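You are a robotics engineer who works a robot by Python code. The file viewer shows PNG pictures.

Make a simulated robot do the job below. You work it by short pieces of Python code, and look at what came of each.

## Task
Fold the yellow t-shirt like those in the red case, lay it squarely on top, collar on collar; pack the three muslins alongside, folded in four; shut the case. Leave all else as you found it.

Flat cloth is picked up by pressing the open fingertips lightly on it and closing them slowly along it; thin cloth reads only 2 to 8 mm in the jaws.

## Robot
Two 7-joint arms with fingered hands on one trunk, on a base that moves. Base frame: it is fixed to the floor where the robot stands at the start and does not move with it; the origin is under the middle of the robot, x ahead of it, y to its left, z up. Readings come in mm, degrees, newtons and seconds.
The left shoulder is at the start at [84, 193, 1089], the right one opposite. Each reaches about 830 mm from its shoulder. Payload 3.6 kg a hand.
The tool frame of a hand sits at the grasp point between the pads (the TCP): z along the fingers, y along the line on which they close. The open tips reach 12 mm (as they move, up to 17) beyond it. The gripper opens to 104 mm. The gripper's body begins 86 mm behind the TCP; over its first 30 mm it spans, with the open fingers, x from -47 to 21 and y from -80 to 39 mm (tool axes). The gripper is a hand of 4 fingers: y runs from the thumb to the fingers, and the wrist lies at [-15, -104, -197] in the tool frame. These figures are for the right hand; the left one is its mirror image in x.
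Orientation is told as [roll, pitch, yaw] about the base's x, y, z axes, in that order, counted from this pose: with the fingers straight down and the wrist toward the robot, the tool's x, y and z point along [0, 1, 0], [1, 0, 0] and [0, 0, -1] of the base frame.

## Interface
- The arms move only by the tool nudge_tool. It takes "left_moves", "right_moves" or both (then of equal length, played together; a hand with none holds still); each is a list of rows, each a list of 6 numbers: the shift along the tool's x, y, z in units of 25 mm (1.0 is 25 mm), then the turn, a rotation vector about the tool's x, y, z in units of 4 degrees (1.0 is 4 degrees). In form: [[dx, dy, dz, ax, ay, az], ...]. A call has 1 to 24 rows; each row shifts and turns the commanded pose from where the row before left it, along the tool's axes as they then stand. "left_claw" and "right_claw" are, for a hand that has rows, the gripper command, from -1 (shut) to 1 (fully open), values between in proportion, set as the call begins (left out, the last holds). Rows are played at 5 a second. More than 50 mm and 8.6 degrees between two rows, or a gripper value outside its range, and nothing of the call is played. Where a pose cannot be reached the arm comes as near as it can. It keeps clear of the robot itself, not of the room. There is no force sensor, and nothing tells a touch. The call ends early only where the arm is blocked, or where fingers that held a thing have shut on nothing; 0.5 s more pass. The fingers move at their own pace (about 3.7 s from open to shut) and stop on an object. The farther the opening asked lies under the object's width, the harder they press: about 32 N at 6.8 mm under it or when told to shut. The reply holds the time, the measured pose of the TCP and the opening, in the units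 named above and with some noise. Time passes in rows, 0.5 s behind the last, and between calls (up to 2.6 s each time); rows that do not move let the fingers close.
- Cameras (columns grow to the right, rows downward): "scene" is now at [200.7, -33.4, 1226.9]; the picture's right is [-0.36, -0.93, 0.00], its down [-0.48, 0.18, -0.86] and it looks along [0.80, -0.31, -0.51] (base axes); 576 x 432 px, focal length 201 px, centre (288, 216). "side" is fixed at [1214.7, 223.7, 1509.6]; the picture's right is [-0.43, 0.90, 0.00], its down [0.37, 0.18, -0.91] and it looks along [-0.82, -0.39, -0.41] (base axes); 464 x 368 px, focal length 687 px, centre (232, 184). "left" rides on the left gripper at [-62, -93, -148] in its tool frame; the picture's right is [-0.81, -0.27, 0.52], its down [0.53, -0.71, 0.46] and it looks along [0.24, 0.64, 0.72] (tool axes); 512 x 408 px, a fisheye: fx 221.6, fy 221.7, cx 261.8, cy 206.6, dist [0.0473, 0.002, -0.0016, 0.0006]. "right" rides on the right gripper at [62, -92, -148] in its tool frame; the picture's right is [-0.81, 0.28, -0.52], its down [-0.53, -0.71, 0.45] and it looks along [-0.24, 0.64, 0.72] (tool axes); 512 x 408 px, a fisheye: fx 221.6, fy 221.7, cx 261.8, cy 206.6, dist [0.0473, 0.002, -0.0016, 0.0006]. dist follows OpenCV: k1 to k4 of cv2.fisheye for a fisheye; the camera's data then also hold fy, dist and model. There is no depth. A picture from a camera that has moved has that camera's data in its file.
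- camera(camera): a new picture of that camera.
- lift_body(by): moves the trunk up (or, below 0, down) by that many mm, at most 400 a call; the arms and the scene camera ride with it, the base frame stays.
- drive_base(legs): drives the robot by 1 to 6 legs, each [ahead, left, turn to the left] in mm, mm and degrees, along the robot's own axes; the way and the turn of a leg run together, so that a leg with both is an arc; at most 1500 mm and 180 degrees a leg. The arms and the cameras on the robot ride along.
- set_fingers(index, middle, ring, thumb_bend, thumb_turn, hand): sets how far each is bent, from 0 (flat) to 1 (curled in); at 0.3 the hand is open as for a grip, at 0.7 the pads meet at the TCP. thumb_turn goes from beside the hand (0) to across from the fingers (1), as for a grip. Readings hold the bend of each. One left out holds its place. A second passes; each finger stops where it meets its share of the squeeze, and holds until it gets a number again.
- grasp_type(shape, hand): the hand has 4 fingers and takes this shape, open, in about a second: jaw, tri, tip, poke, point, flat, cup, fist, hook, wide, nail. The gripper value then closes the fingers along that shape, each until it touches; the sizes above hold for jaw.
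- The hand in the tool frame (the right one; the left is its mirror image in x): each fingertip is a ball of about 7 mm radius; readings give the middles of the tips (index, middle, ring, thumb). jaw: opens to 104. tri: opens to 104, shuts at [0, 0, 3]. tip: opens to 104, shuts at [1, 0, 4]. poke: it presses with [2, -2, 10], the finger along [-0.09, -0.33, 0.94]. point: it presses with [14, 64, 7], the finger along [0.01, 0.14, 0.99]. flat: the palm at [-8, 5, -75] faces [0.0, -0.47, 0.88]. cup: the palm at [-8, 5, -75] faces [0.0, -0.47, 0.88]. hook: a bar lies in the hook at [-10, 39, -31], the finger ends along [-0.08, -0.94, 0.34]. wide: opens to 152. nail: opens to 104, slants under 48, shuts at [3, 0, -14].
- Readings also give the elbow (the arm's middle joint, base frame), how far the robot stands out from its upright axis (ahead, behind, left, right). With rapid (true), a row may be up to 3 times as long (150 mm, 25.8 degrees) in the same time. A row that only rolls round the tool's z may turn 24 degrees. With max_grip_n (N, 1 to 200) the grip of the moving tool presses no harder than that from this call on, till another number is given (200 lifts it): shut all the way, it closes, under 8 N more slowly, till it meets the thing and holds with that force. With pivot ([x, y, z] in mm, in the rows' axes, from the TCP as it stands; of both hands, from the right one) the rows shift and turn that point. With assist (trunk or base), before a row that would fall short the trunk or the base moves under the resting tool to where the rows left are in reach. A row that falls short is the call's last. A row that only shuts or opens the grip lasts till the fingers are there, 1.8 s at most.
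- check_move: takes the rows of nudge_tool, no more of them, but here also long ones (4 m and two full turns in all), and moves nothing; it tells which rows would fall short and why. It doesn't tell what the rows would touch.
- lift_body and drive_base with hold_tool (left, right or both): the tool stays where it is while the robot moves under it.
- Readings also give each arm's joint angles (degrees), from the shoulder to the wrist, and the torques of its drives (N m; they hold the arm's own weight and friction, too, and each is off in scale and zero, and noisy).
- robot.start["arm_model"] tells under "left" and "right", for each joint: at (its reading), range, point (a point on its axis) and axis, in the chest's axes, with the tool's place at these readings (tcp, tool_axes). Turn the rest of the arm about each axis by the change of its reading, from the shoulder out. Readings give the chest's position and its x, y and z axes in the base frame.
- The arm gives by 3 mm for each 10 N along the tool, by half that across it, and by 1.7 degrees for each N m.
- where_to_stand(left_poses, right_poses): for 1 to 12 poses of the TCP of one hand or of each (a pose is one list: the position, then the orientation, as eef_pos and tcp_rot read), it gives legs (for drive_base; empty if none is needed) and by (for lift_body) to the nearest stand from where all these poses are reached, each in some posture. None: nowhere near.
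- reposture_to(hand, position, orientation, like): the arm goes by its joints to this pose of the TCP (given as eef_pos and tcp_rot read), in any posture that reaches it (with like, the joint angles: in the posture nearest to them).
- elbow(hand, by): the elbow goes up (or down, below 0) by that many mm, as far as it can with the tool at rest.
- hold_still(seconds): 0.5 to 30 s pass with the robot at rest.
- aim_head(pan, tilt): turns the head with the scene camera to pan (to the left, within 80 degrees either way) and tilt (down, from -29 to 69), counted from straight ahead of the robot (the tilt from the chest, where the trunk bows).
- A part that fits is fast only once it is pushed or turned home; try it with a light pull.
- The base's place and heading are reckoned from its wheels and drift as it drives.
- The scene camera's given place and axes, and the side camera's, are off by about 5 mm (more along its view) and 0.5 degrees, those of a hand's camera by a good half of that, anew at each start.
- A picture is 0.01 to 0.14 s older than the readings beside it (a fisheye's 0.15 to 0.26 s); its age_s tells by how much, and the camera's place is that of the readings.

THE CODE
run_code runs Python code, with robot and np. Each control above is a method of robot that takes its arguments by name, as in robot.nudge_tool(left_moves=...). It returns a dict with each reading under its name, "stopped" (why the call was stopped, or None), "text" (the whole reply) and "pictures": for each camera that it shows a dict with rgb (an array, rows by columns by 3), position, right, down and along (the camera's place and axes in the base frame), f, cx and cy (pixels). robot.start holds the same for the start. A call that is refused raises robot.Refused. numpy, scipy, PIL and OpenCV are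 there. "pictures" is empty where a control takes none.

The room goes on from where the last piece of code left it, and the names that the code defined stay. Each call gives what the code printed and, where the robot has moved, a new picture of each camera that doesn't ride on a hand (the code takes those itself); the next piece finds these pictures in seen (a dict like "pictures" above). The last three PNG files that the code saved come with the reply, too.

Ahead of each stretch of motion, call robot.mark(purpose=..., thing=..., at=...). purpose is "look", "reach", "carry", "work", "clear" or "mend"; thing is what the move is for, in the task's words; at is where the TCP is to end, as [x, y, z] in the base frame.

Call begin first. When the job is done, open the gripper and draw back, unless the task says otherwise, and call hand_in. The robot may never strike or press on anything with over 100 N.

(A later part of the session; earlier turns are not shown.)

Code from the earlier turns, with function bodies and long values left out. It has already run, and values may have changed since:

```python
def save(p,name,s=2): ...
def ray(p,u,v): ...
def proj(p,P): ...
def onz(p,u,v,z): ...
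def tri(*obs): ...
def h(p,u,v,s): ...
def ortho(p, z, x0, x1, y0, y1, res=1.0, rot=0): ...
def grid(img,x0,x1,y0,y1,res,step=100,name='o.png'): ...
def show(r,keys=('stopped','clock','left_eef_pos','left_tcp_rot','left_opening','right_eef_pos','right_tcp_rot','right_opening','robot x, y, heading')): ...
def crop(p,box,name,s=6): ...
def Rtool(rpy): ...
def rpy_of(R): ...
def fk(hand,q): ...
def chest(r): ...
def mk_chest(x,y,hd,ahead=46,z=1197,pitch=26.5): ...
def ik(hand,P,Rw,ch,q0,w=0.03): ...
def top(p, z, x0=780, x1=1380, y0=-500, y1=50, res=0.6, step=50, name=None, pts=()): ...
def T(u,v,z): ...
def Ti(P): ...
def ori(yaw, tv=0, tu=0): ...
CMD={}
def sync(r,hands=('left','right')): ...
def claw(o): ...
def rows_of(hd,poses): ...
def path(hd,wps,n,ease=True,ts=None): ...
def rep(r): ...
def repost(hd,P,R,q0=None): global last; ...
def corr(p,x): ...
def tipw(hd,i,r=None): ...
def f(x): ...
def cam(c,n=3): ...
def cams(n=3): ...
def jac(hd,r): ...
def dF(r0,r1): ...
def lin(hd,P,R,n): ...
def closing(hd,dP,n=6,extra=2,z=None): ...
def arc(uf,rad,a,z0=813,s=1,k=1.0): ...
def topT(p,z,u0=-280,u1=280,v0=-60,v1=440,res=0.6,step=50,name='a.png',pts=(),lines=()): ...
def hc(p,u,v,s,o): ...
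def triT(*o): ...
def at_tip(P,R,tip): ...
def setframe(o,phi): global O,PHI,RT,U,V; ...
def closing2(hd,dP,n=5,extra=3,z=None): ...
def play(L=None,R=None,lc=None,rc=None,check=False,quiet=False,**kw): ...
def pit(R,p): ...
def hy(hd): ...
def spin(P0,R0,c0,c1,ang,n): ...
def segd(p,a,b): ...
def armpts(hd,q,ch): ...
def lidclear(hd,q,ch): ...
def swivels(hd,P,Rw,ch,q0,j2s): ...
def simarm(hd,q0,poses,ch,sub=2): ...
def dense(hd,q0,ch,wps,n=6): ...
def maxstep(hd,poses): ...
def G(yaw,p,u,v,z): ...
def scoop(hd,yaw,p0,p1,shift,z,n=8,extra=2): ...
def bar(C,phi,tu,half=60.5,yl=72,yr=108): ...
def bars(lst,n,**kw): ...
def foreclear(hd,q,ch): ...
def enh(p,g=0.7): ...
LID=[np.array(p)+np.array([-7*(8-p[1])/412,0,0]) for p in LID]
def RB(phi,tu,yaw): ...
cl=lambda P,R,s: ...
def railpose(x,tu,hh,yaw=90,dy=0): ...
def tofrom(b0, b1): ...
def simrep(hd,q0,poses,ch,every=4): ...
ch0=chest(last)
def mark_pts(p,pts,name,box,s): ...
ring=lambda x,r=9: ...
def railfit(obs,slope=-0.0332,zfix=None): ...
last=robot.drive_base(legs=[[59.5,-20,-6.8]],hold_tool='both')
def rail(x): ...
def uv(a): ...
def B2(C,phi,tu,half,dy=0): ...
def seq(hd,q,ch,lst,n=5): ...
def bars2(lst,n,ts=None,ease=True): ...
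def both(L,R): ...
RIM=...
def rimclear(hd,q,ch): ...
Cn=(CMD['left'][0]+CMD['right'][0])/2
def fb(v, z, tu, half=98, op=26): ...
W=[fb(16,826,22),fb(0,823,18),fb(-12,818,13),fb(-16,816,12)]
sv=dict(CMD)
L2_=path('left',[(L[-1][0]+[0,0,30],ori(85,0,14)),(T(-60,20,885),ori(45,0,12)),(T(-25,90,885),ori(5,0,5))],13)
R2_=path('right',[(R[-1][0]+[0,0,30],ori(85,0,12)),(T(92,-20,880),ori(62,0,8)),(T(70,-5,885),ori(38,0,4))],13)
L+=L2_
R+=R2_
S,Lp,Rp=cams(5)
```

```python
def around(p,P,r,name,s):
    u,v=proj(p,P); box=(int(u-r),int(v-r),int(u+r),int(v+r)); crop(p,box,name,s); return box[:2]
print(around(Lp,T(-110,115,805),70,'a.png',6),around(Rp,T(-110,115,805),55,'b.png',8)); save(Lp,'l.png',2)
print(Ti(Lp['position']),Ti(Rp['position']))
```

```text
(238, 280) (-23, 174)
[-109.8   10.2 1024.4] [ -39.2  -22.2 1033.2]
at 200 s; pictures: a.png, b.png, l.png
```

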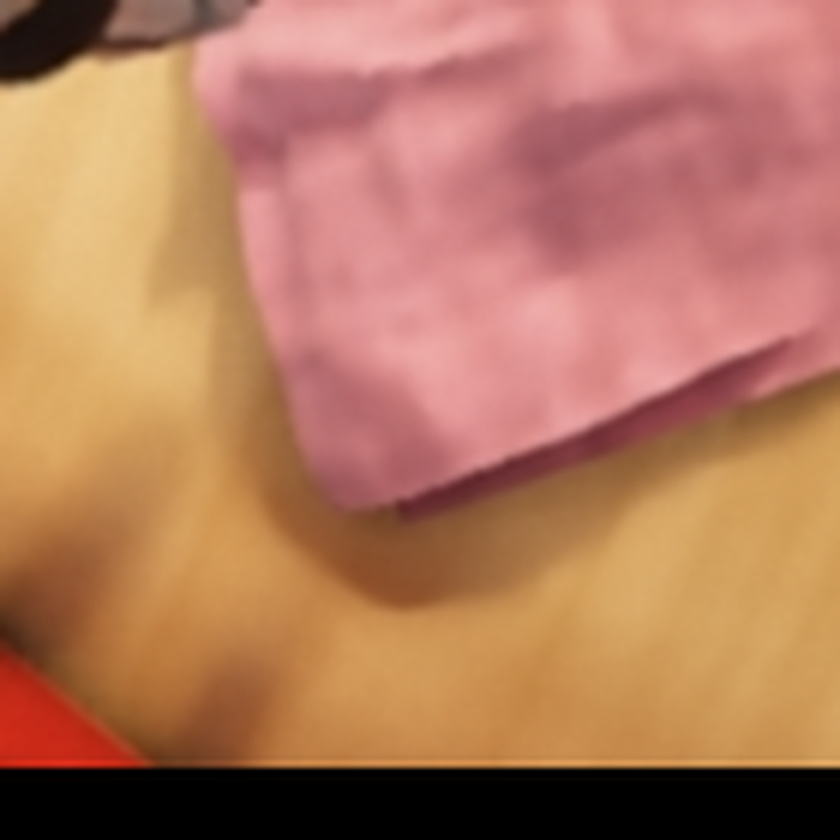

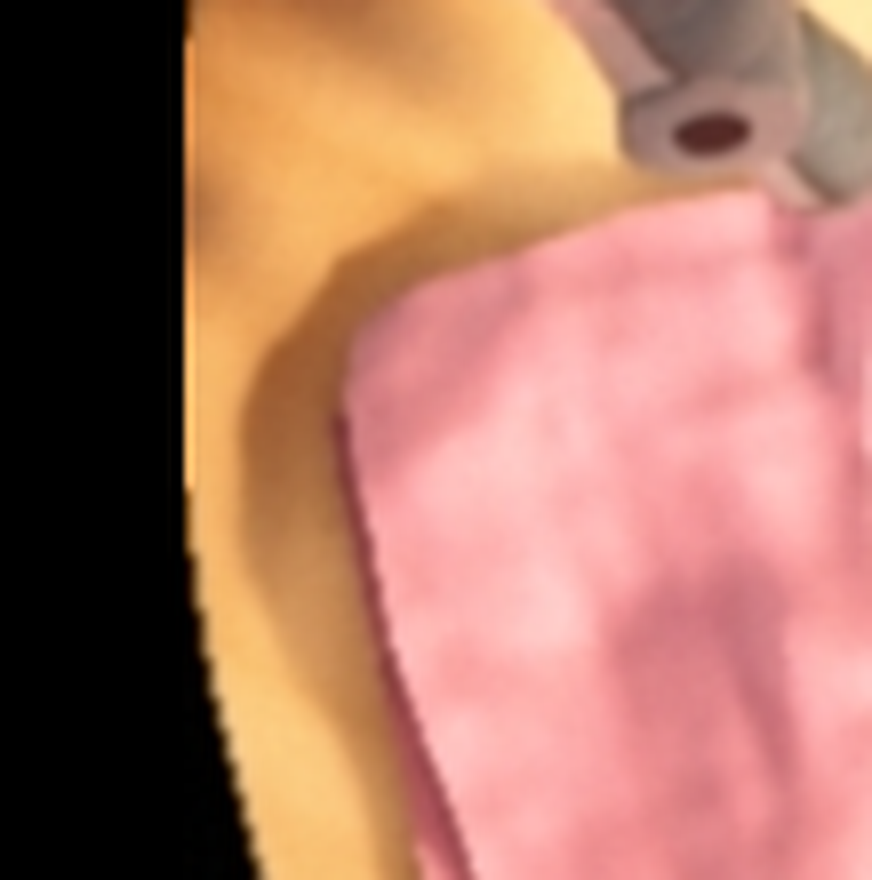

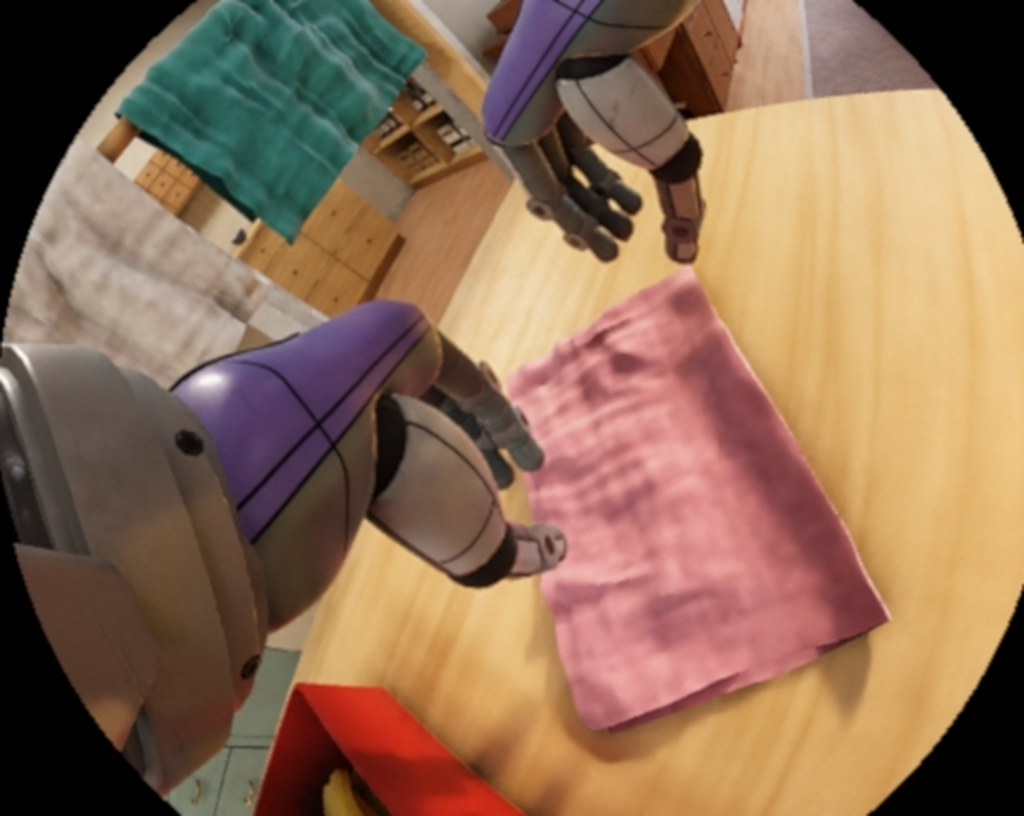

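```python
gL=(T(2,119,811),ori(-17.5)); gR=(T(-1,-1,811),ori(14.5))
L=path('left',[(T(-3,116,850),ori(-14,0,1)),(gL[0]+[0,0,12],gL[1]),gL],10)
R=path('right',[(T(12,-2,850),ori(18,0,1)),(gR[0]+[0,0,12],gR[1]),gR],10)
both(L,R)
robot.mark(purpose='reach',thing='pink muslin',at=list(map(float,gR[0].round())))
play(L,R,lc=36,rc=36)
S,Lp,Rp=cams(2); save(Lp,'l.png',2); save(Rp,'r.png',2)
```

```text
steps [15.1  3.3] [16.7  3.4] cam 51.0
left maxerr 0.0 fore 159 lid 159 q [ 65.   9. -65.  61.  69. -53. -41.] el [ 711. -354. 1064.] j4min 61
right maxerr 0.0 fore 477 lid 476 q [  68.   34.  -95.  110.   20. -101.  128.] el [1268. -304. 1090.] j4min 110
t=202.1 stopped=None
 left uvz=[  3.1 119.9 812.6] err=[1.1 0.9 1.6] ang=0.2 open=34.0 q=[64.5, 8.3, -63.9, 61.1, 68.7, -53.0, -41.5] el=[-361.   73. 1064.]
   tips=[[-6.7, 24.1, 4.3], [11.0, 24.2, 4.1], [26.3, 26.3, -0.1], [-0.4, -25.8, 2.6]] tq=[11.78, -2.4, 3.9, 3.37, 0.0, 0.22, 0.17]
 right uvz=[  0.3   0.3 813.3] err=[1.3 1.3 2.3] ang=0.3 open=35.0 q=[68.4, 34.4, -95.5, 110.2, 20.4, -100.5, 128.5] el=[ 109. -227. 1092.]
   tips=[[6.0, 25.6, 3.4], [-10.3, 25.1, 3.2], [-26.6, 26.1, 0.3], [-0.2, -25.9, 2.7]] tq=[7.49, -0.53, 3.86, 2.92, 0.27, 0.45, -0.08] 
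 chest [958.9, -580.4, 1272.0] [963.4, -600.2, 97.9]
at 202 s; pictures: scene, side, l.png, r.png
```

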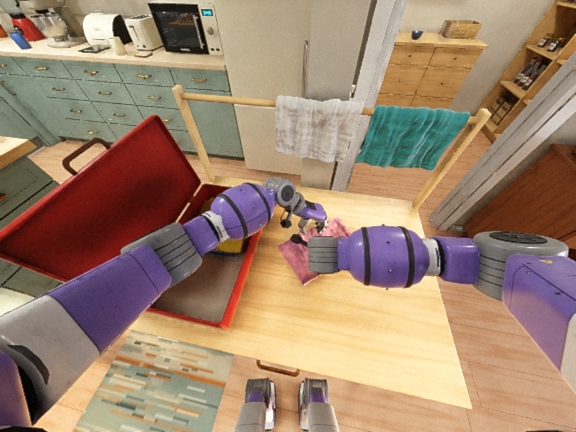

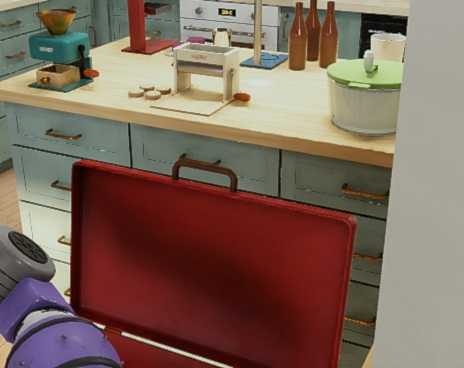

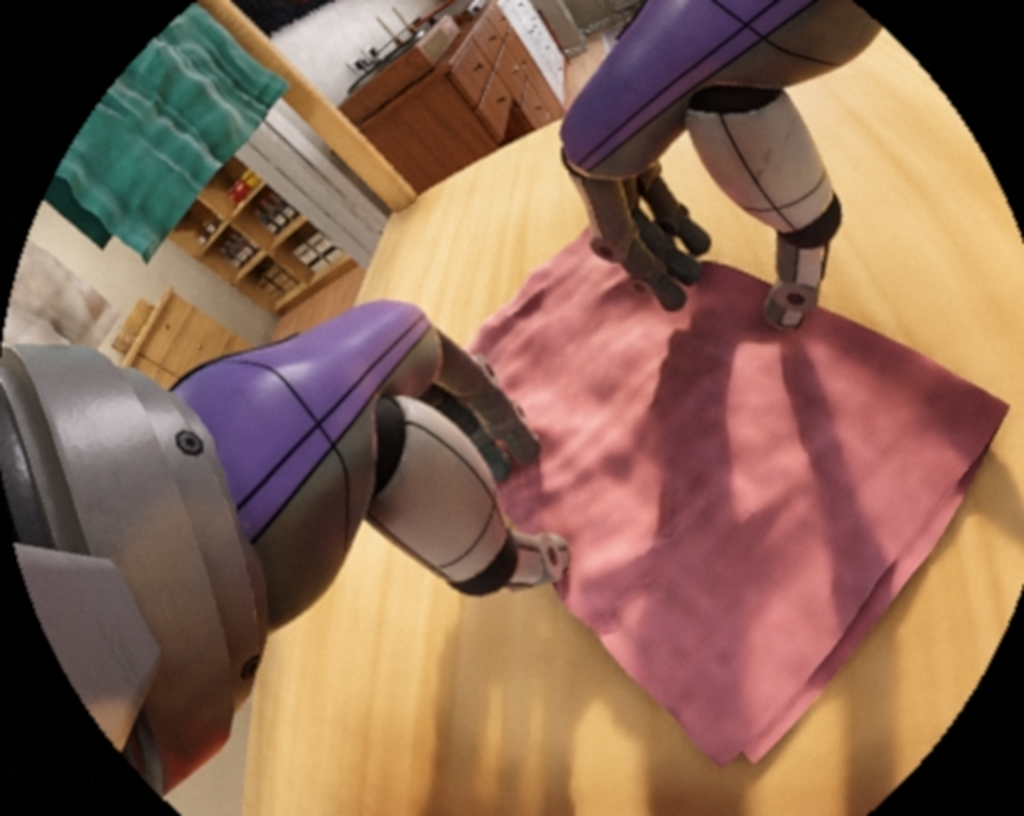

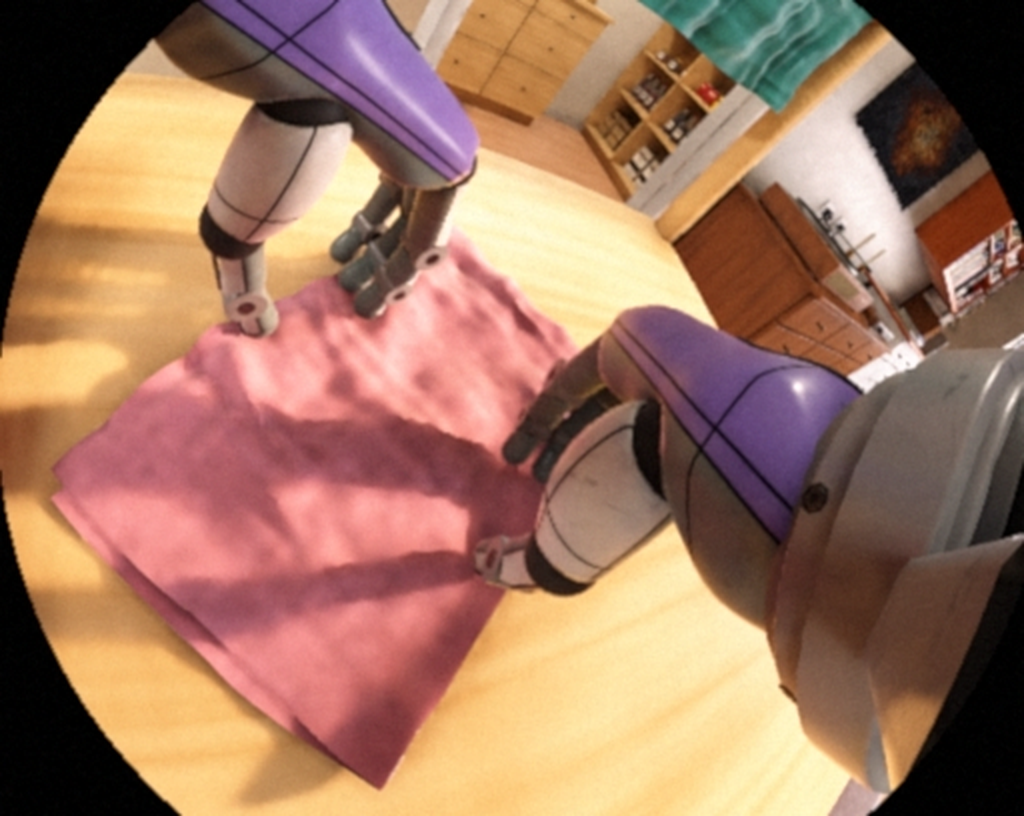

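```python
robot.mark(purpose='work',thing='pink muslin',at=list(map(float,(gR[0]+[0,0,130]).round())))
L=[CMD['left']]*8; R=[CMD['right']]*8
play(L,R,lc=0,rc=0,max_grip_n=14,quiet=True)
Cn=(CMD['left'][0]+CMD['right'][0])/2; ph=38-90-1.5
L,R=bars2([(Cn+[0,0,40],ph,0,60,16),(Cn+[-12,-3,110],ph+3,6,60,16),(Cn+[-45,-15,160],ph+12,14,60,16)],11)
both(L,R)
play(L,R)
S,Lp,Rp=cams(3); save(Lp,'l.png',2); save(Rp,'r.png',2); crop(S,(230,150,400,300),'a.png',6)
```

```text
steps [20.6  3.5] [20.1  3.5] cam 52.0
left maxerr 0.1 fore 99 lid 99 q [ 62.  31. -54. 105.  60. -55. -12.] el [ 597. -402. 1079.] j4min 63
right maxerr 0.1 fore 453 lid 453 q [ 106.   21. -116.  129.   45. -114.  143.] el [1192. -225. 1245.] j4min 112
t=208.3 stopped=None
 left uvz=[-54.2 133.6 970.3] err=[ 1.  -0.3 -0.7] ang=0.3 open=0.0 q=[62.2, 31.2, -54.9, 104.1, 60.5, -54.4, -11.8] el=[-481.  109. 1082.]
   tips=[[-1.7, 6.2, 4.4], [11.2, 1.2, 3.8], [26.7, -0.7, 1.3], [2.3, -8.3, 3.8]] tq=[12.62, 1.63, 6.72, 3.15, -0.51, 0.92, 0.1]
 right uvz=[-32.7  17.3 971.1] err=[0.6 1.4 0.1] ang=0.2 open=0.0 q=[103.9, 22.0, -114.9, 128.6, 43.4, -115.1, 141.0] el=[  99. -123. 1238.]
   tips=[[6.6, 4.8, 4.5], [-11.1, 4.7, 4.8], [-28.5, -0.6, 0.5], [0.6, -8.8, 3.4]] tq=[10.95, -0.47, 5.36, 1.78, 0.27, -0.55, -0.22] 
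 chest [958.7, -580.0, 1272.6] [963.4, -600.2, 97.9]
at 208 s; pictures: scene, side, l.png, r.png, a.png
```

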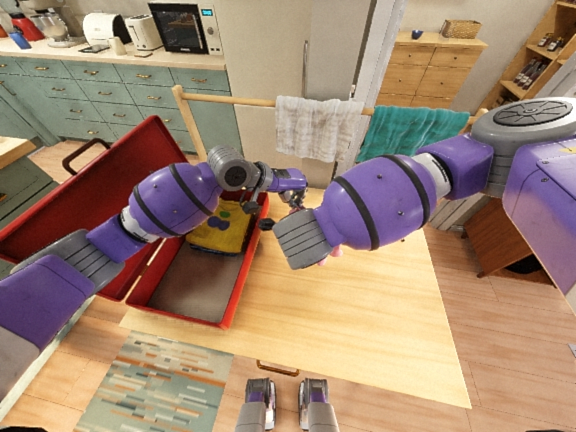

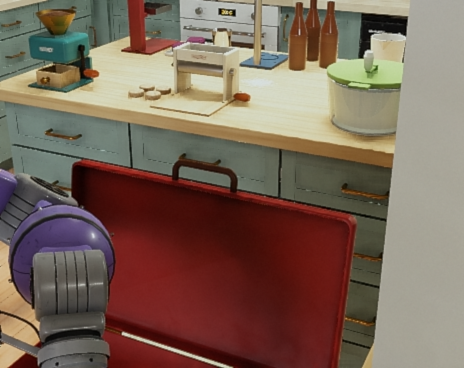

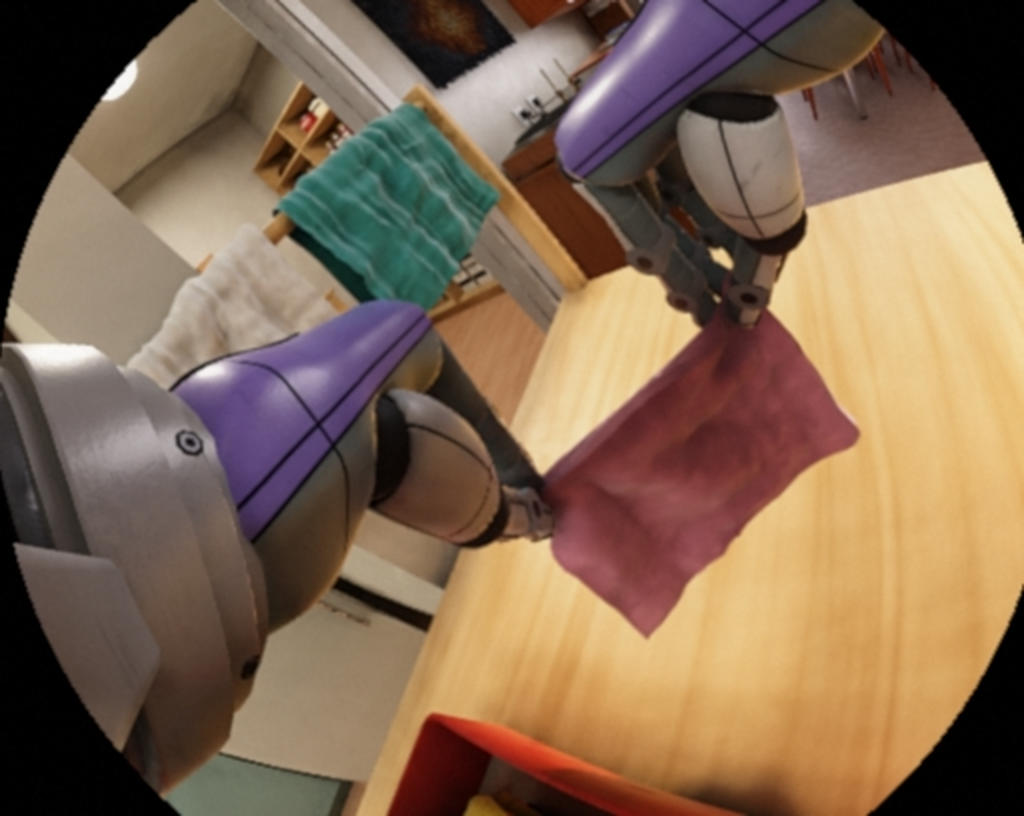

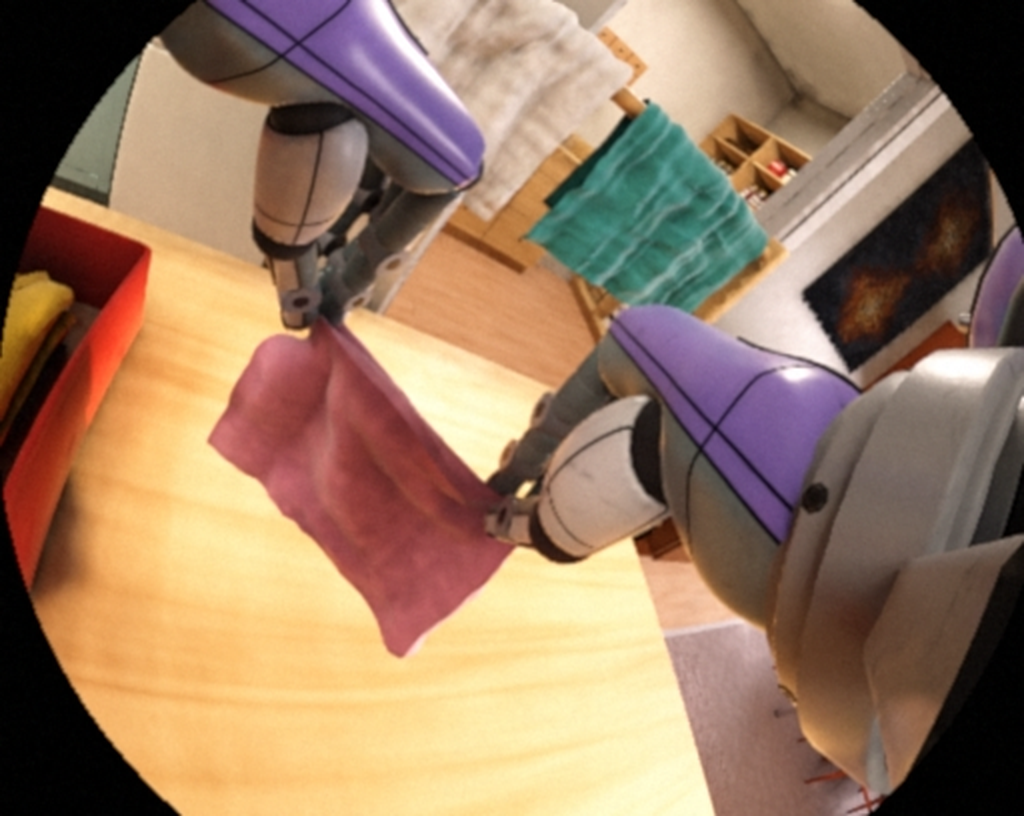

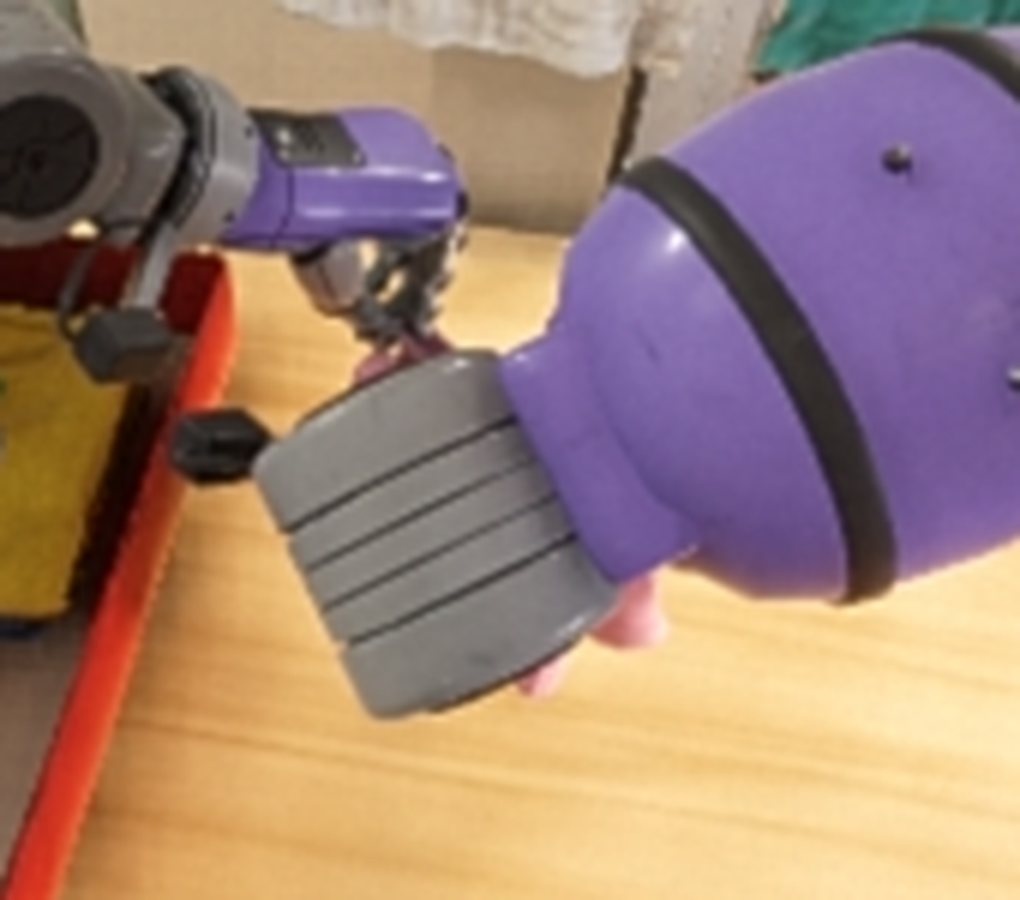

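```python
S,Lp,Rp=cams(5)
crop(enh(Lp),(245,125,445,330),'a.png',5); crop(enh(Rp),(90,135,290,340),'b.png',5)
oL=(245,125);oR=(90,135)
Cn=(CMD['left'][0]+CMD['right'][0])/2; ph2=ph+12
def rel(q): return dict(along=round((q-Cn)@uv(ph2)),ahead=round((q-Cn)@uv(ph2+90)),down=round(Cn[2]-q[2]))
a=tri(h(Lp,647,637,2),h(Rp,208,440,2)); b=tri(h(Lp,860,435,2),h(Rp,402,657,2)); print(a,rel(a[0]),b,rel(b[0]))
oS=(230,150)
print(rel(tri(h(Rp,405,657,2),hc(S,535,695,6,oS))[0]))
```

```text
(array([ 885.8, -129.2,  863.4]), [1.1, 1.1]) {'along': -76, 'ahead': -29, 'down': 108} (array([ 998.5, -240.2,  861.8]), [1.5, 1.5]) {'along': 82, 'ahead': -37, 'down': 109}
{'along': 82, 'ahead': -39, 'down': 101}
at 210 s; pictures: a.png, b.png
```

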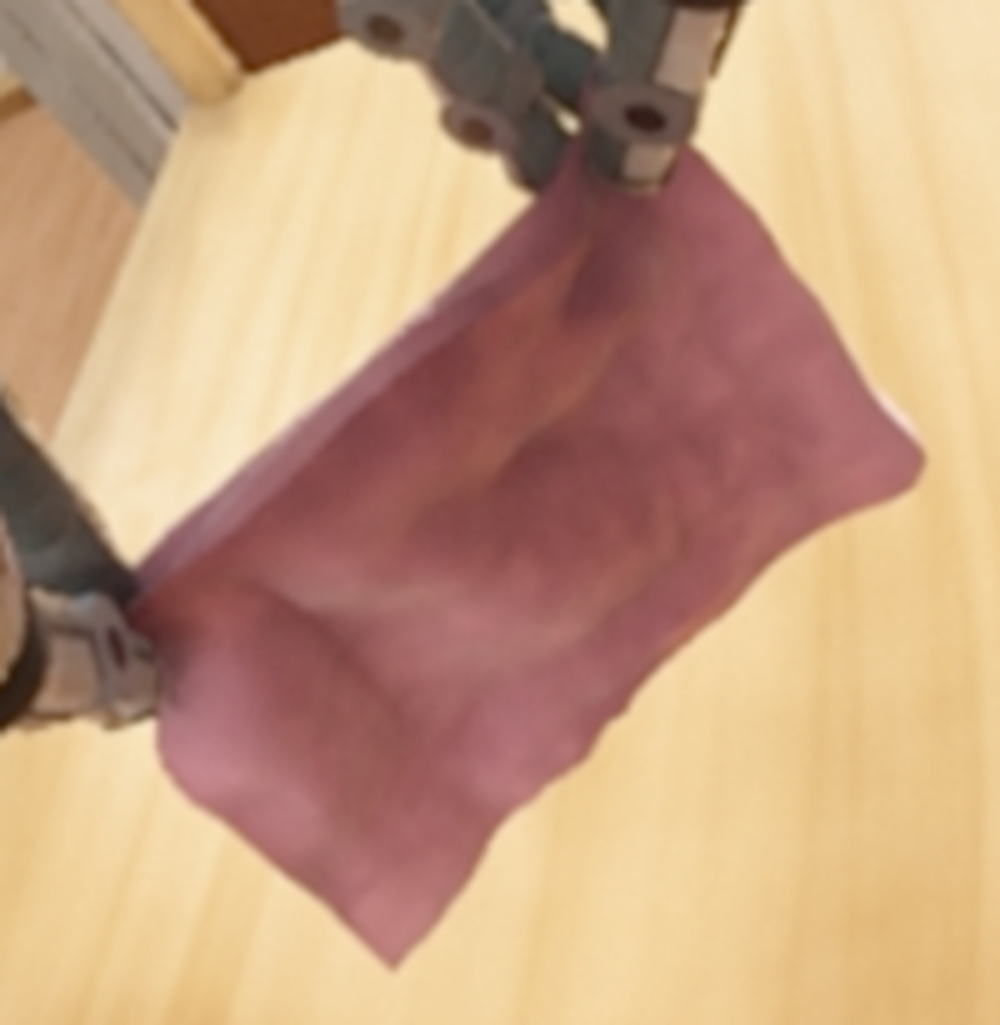

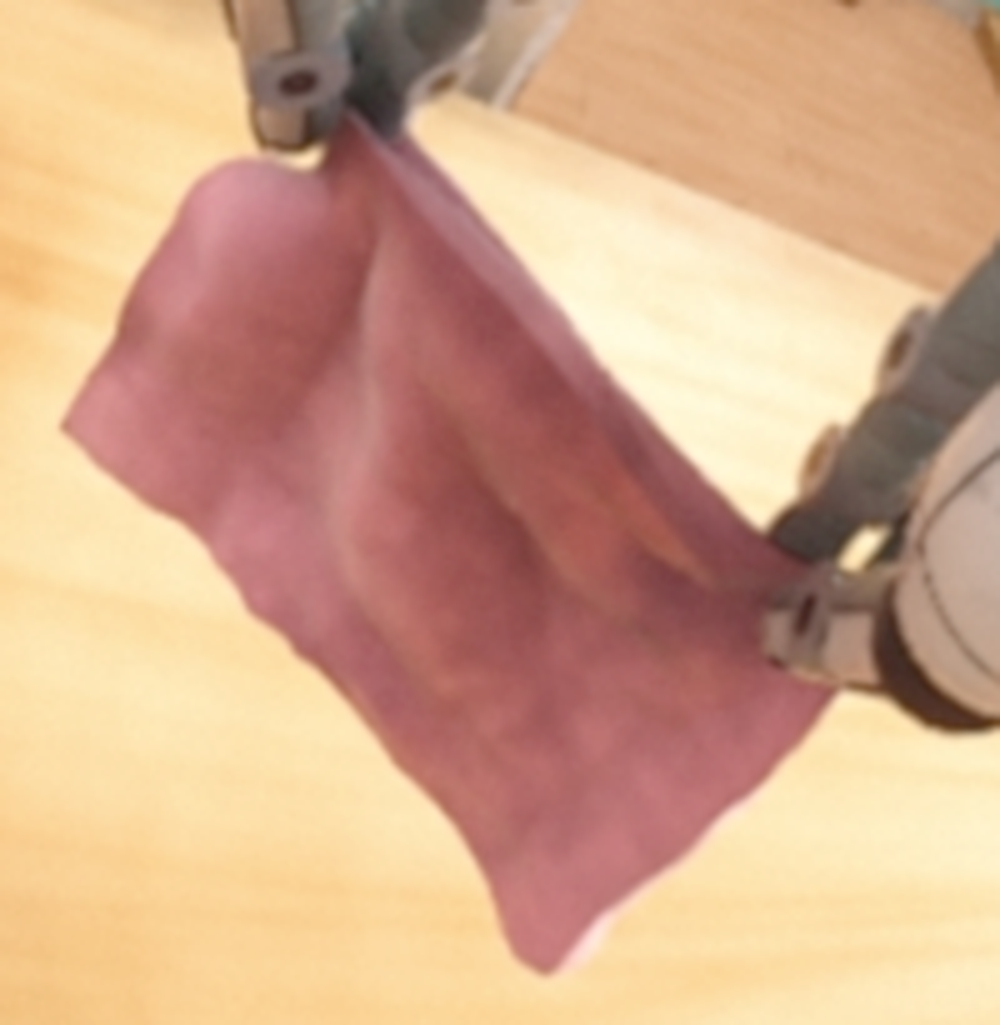

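```python
def wristc(hd,q,ch):
    p,R_,pts=fk(hd,q); return ch[1]@(p+R_@np.array([15 if hd=='left' else -15,-104,-197]))+ch[0]
def clear2(hd,q,ch,PTS=None):
    PTS=LID if PTS is None else PTS
    A=armpts(hd,q,ch); w=wristc(hd,q,ch)
    return [round(min(segd(p,a,b) for p in PTS)) for a,b in((A[0],A[1]),(A[1],w),(w,A[3]))]
qt=[30.6,40.2,-27.5,96.5,34.2,-29.5,5.7]; print('touching posture',clear2('left',qt,ch0),wristc('left',qt,ch0).round(),[a.round() for a in armpts('left',qt,ch0)])
print('later',clear2('left',[29.4,22.2,-8.0,90.0,47.3,-39.6,-29.5],ch0))
ch=chest(last); qL=np.array(last['left_joint angles']); qR=np.array(last['right_joint angles'])
lst=[([880,-170,1005],-25,20,60,16),([760,-165,1000],-8,22,60,16),([690,-185,975],-3,22,60,16),([676,-250,940],-3,20,60,16),([673,-305,885],-3,16,60,16),([671,-350,826],-3,12,60,16)]
L,R=bars2(lst,24)
for s in swivels('left',*CMD['left'],ch,qL,[31,24,17,10,3]):
    sm=simarm('left',s[0],L,ch); print(s[2],'->',np.min([clear2('left',q,ch) for q,e in sm],0),np.min([clear2('left',q,ch,RIM) for q,e in sm],0),'e',round(max(e for q,e in sm),1),sm[-1][0].round(),armpts('left',sm[-1][0],ch)[1].round(),'j4',max(q[3] for q,e in sm).round(),'j6',min(q[5] for q,e in sm).round())
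sm=simarm('right',qR,R,ch); print([(q.round().astype(int).tolist(),round(e)) for q,e in sm[::4]+sm[-1:]],np.min([clear2('right',q,ch,RIM) for q,e in sm],0))
```

```text
touching posture [240, 68, 78] [ 585. -353. 1011.] [array([ 757., -672., 1266.]), array([ 552., -641., 1032.]), array([ 585., -354., 1011.]), array([ 617., -181.,  872.])]
later [235, 72, 76]
[ 597. -402. 1079.] -> [71 61 51] [205 141  27] e 0.0 [-34.  69.   2. 119.   6. -10.  42.] [ 485. -696. 1176.] j4 126.0 j6 -55.0
[ 630. -416. 1042.] -> [99 67 51] [166 141  27] e 0.0 [-31.  55.   9. 119.  53. -19. -14.] [ 526. -736. 1129.] j4 126.0 j6 -64.0
[ 665. -426. 1018.] -> [131  67  51] [141 141  27] e 0.0 [-24.  34.  18. 119.  63. -39. -39.] [ 605. -759. 1059.] j4 126.0 j6 -72.0
[ 700. -434. 1002.] -> [167  67  51] [126 126  27] e 0.0 [-18.  20.  25. 119.  62. -53. -49.] [ 667. -748. 1016.] j4 126.0 j6 -79.0
[ 736. -439.  993.] -> [198  67  51] [117 117  27] e 0.0 [-13.  10.  32. 119.  60. -64. -56.] [ 713. -726.  990.] j4 126.0 j6 -85.0
[([105, 20, -115, 129, 44, -115, 141], 0), ([110, 12, -116, 128, 41, -114, 134], 0), ([111, 2, -116, 116, 36, -102, 123], 0), ([107, -11, -117, 100, 33, -93, 117], 0), ([98, -20, -120, 99, 32, -100, 124], 0), ([85, -22, -124, 94, 26, -101, 125], 0), ([78, -23, -126, 90, 23, -100, 125], 0)] [302 142  21]
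at 210 s; pictures: none, as the robot has not moved
```

```python
robot.mark(purpose='carry',thing='pink muslin',at=[745,-195,990])
last=robot.elbow(hand='left',by=-65)
def B2(C,phi,tu,half,dy=0,off=0): return bar(C,phi,tu,half=half,yl=90-dy+off,yr=90+dy+off)
L,R=bars2([([890,-168,1003],-26,20,60,16),([775,-165,1003],-9,22,60,16,3),([688,-190,985],-3,20,60,16,6)],14)
both(L,R); sm=simarm('left',last['left_joint angles'],L,chest(last)); print(np.min([clear2('left',q,chest(last)) for q,e in sm],0))
play(L,R)
S,Lp,Rp=cams(4); save(enh(Lp),'l.png',2); save(enh(Rp),'r.png',2); crop(enh(S),(110,150,300,340),'a.png',5)
```

```text
steps [27.6  4.5] [26.   4.5] cam 51.0
left maxerr 0.0 fore 88 lid 88 q [ 10.  42.   8. 126.  47. -58.  -3.] el [ 555. -616. 1035.] j4min 108
right maxerr 0.0 fore 302 lid 230 q [ 110.   -9. -116.  103.   34.  -89.  112.] el [1030. -242. 1267.] j4min 103
[124  88  98]
t=214.5 stopped=None
 left uvz=[-325.   258.   984.9] err=[-0.4  0.5 -0.1] ang=0.2 open=0.0 q=[10.5, 40.9, 8.7, 125.4, 46.4, -58.2, -3.9] el=[-642.  -38. 1032.]
   tips=[[-1.7, 6.2, 4.4], [11.2, 1.2, 3.8], [26.7, -0.7, 1.3], [1.2, -9.1, 4.4]] tq=[5.3, 7.85, 5.94, 3.37, -1.15, 0.95, 0.04]
 right uvz=[-234.5  179.3  985.3] err=[-0.5  0.6  0.3] ang=0.1 open=0.0 q=[100.7, -5.5, -108.6, 102.9, 26.6, -94.1, 103.3] el=[ -27.  -42. 1223.]
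   tips=[[6.4, 5.0, 5.5], [-11.1, 4.7, 4.8], [-28.5, -0.6, 0.5], [0.6, -8.8, 3.4]] tq=[11.81, -0.28, 6.16, 0.44, -0.49, -0.68, -0.2] 
 chest [958.8, -579.9, 1272.6] [963.4, -600.2, 97.9]
at 215 s; pictures: scene, side, l.png, r.png, a.png
```

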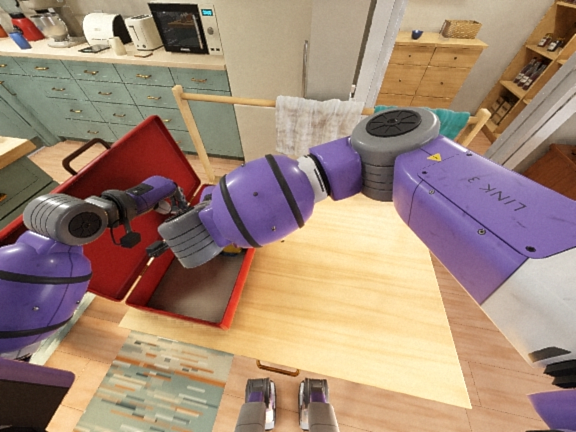

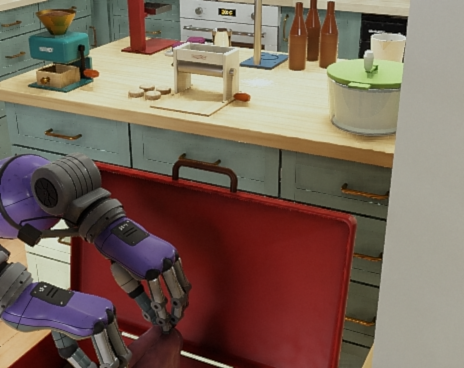

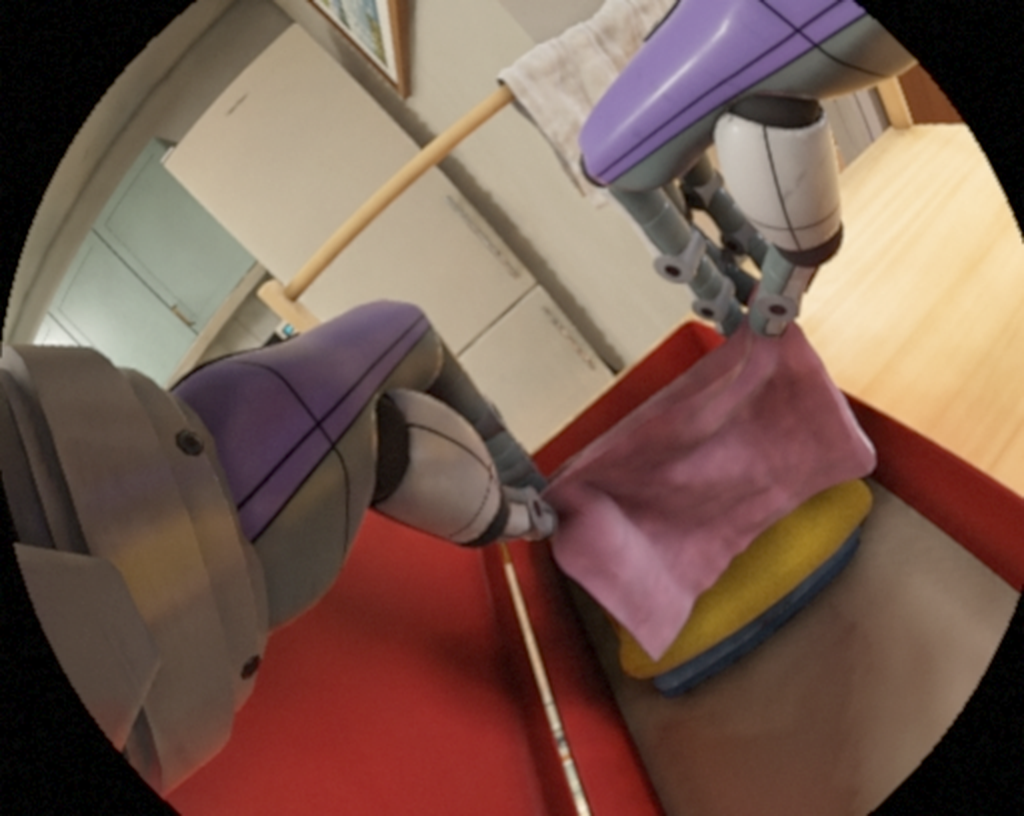

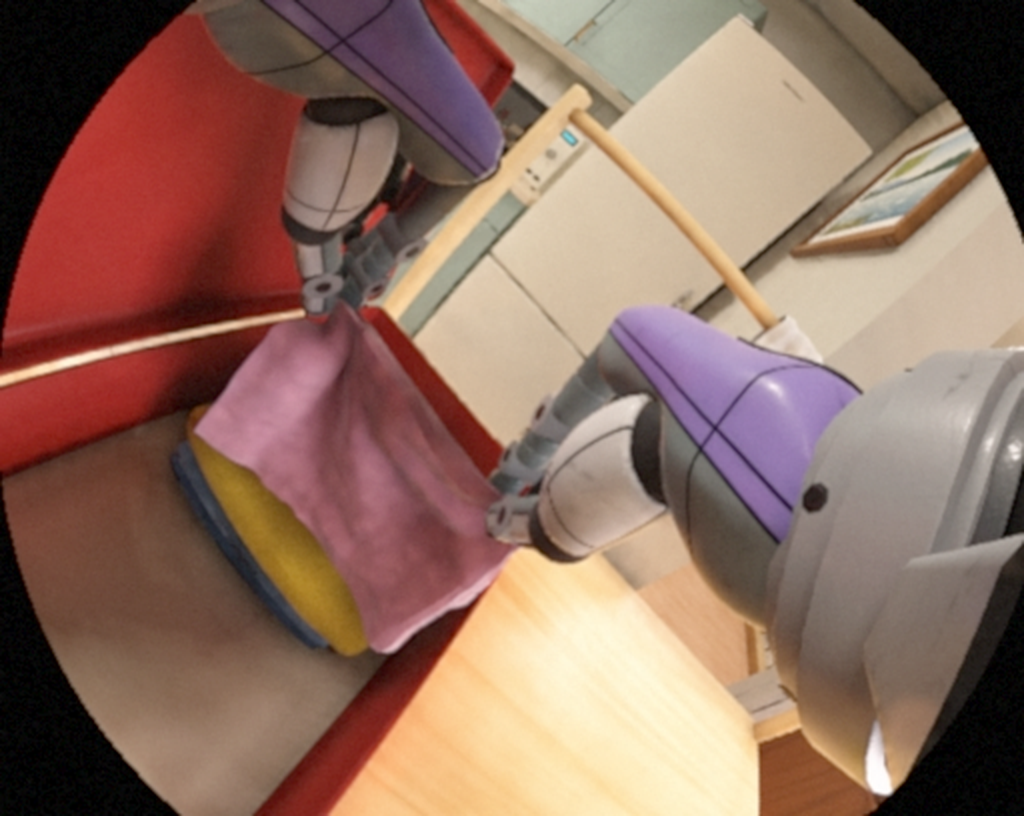

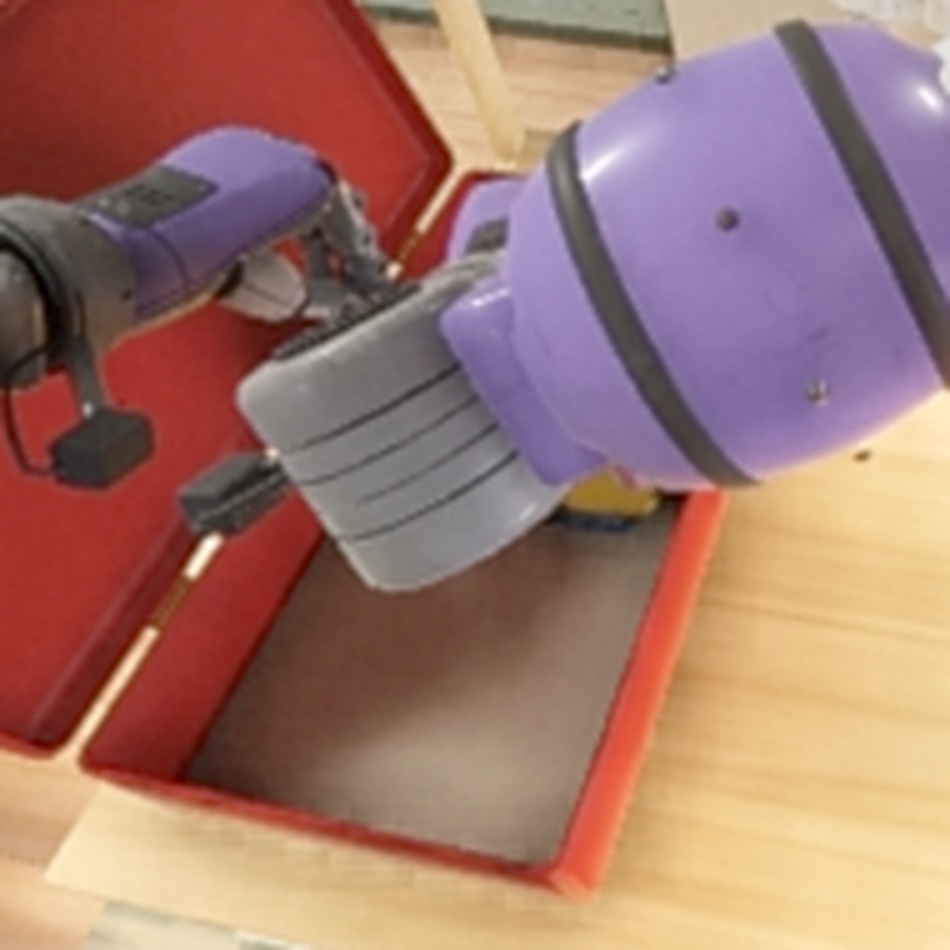

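```python
setframe((0,0),0); oS=(110,150)
for z in(873,878): print(z,'rim near-left outer',onz(*hc(S,82,765,5,oS),z).round(),'near-right inner',onz(*hc(S,552,868,5,oS),z).round(),'right inner',onz(*hc(S,688,495,5,oS),z).round(),'near inner',onz(*hc(S,185,783,5,oS),z).round())
print('base near right',onz(*hc(S,595,897,5,oS),800).round(),'floor left',onz(*hc(S,185,778,5,oS),805).round(),onz(*hc(S,325,540,5,oS),805).round())
print('lid near hinge corner',onz(*hc(S,60,752,5,oS),880).round())
print('pink',tri(h(Lp,655,661,2),h(Rp,194,430,2)),tri(h(Lp,875,468,2),h(Rp,385,653,2)))
print('yellow corners',tri(h(Lp,630,675,2),h(Rp,192,410,2)),tri(h(Lp,870,500,2),h(Rp,352,655,2)))
print('blue corners',tri(h(Lp,668,695,2),h(Rp,175,455,2)),tri(h(Lp,858,545,2),h(Rp,315,648,2)))
top(enh(S),875,500,840,-470,-200,0.4,step=20,name='a.png');top(enh(Rp),805,520,840,-400,-150,0.4,step=20,name='b.png');top(enh(Lp),805,520,840,-400,-150,0.4,step=20,name='c.png')
for s in swivels('right',*CMD['right'],chest(last),np.array(last['right_joint angles']),[-5,-8,-10]): print(s)
```

```text
873 rim near-left outer [ 542. -405.  873.] near-right inner [ 781. -416.  873.] right inner [ 791. -222.  873.] near inner [ 596. -406.  873.]
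878 rim near-left outer [ 546. -406.  878.] near-right inner [ 783. -416.  878.] right inner [ 793. -225.  878.] near inner [ 599. -406.  878.]
base near right [ 784. -416.  800.] floor left [ 548. -393.  805.] [ 554. -251.  805.]
lid near hinge corner [ 534. -402.  880.]
pink (array([ 613.3, -224.1,  879.3]), [0.6, 0.6]) (array([ 770.9, -215.1,  858. ]), [1.8, 1.8])
yellow corners (array([ 594.1, -212.2,  865.5]), [1.4, 1.3]) (array([ 762.1, -216.5,  833.5]), [0.3, 0.2])
blue corners (array([ 595.8, -216.7,  822.5]), [1.2, 1.1]) (array([ 746.8, -214.4,  796.1]), [0.8, 0.7])
(array([ 100.,   -5., -108.,  103.,   26.,  -95.,  102.]), np.float64(0.0), array([1049., -240., 1218.]), 230)
(array([ 107.,   -8., -114.,  103.,   32.,  -90.,  110.]), np.float64(0.0), array([1035., -241., 1257.]), 230)
(array([ 112.,  -10., -117.,  103.,   36.,  -87.,  114.]), np.float64(0.0), array([1025., -245., 1278.]), 230)
at 215 s; pictures: a.png, b.png, c.png
```

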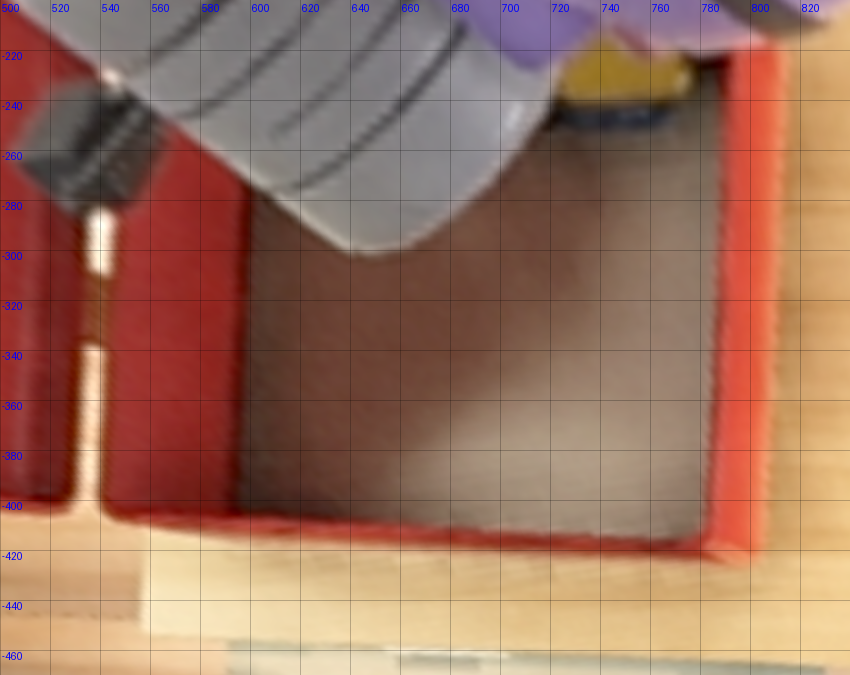

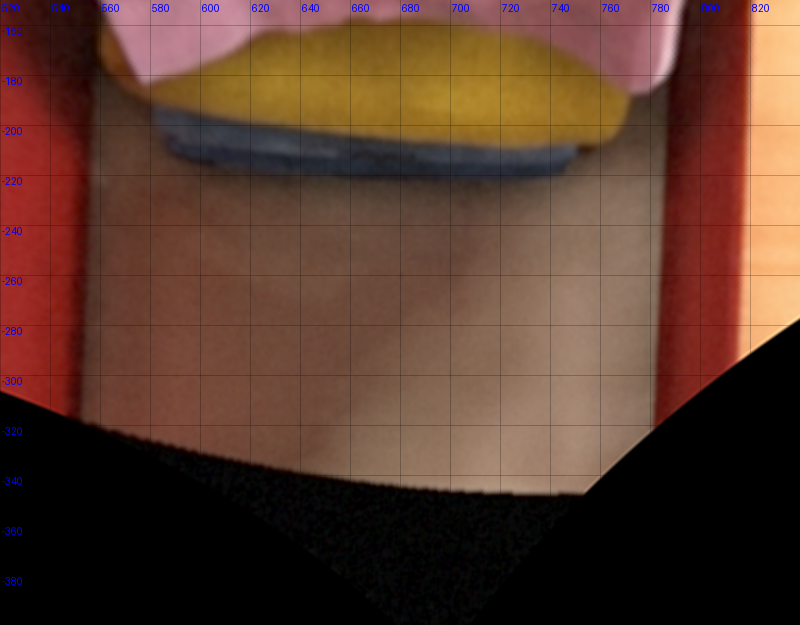

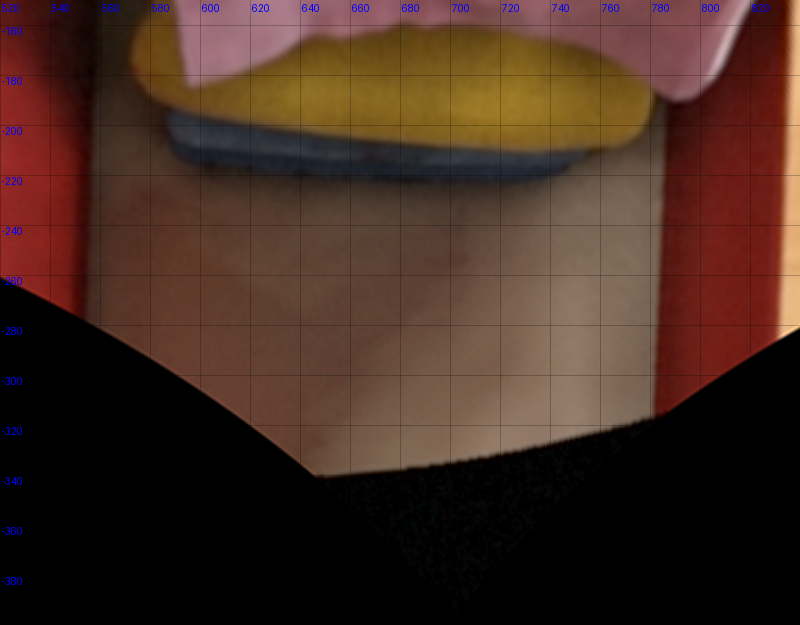

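```python
lst=[([677,-168,980],-3,20,60,16,6),([674,-172,966],-3,19,60,16,6),([673,-205,958],-3,17,60,16,6),([672,-243,930],-3,14,60,16,6),([671,-278,880],-3,11,60,16,6),([671,-308,845],-3,8,60,16,6),([671,-338,824],-3,6,60,16,6)]
L,R=bars2(lst,20); both(L,R); ch=chest(last)
for hd,PP in(('left',L),('right',R)):
    sm=simarm(hd,last[hd+'_joint angles'],PP,ch); print(hd,np.min([clear2(hd,q,ch) for q,e in sm],0),clear2(hd,sm[-1][0],ch),np.min([clear2(hd,q,ch,RIM) for q,e in sm],0),wristc(hd,sm[-1][0],ch).round())
play(L,R,check=True)
```

```text
steps [17.5  1.1] [17.5  1.1] cam 53.0
left maxerr 0.2 fore 65 lid 57 q [-20.  37.  14. 121.  50. -44. -19.] el [ 591. -739. 1054.] j4min 119
right maxerr 0.2 fore 264 lid 200 q [  78.  -16. -120.   93.   21.  -92.  115.] el [1002. -303. 1112.] j4min 93
left [198  65  57] [324, 77, 57] [243 140  40] [ 572. -453. 1010.]
right [508 263 200] [508, 265, 203] [319 139  39] [ 778. -455. 1011.]
every row is in reach
left fingertips at the last pose, as now bent (base frame): [[614.0, -329.0, 819.0], [601.0, -330.0, 820.0], [585.0, -328.0, 823.0], [608.0, -343.0, 819.0]]
right fingertips at the last pose, as now bent (base frame): [[724.0, -337.0, 819.0], [740.0, -332.0, 820.0], [758.0, -331.0, 825.0], [733.0, -349.0, 820.0]]
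at 215 s; pictures: scene, side
```

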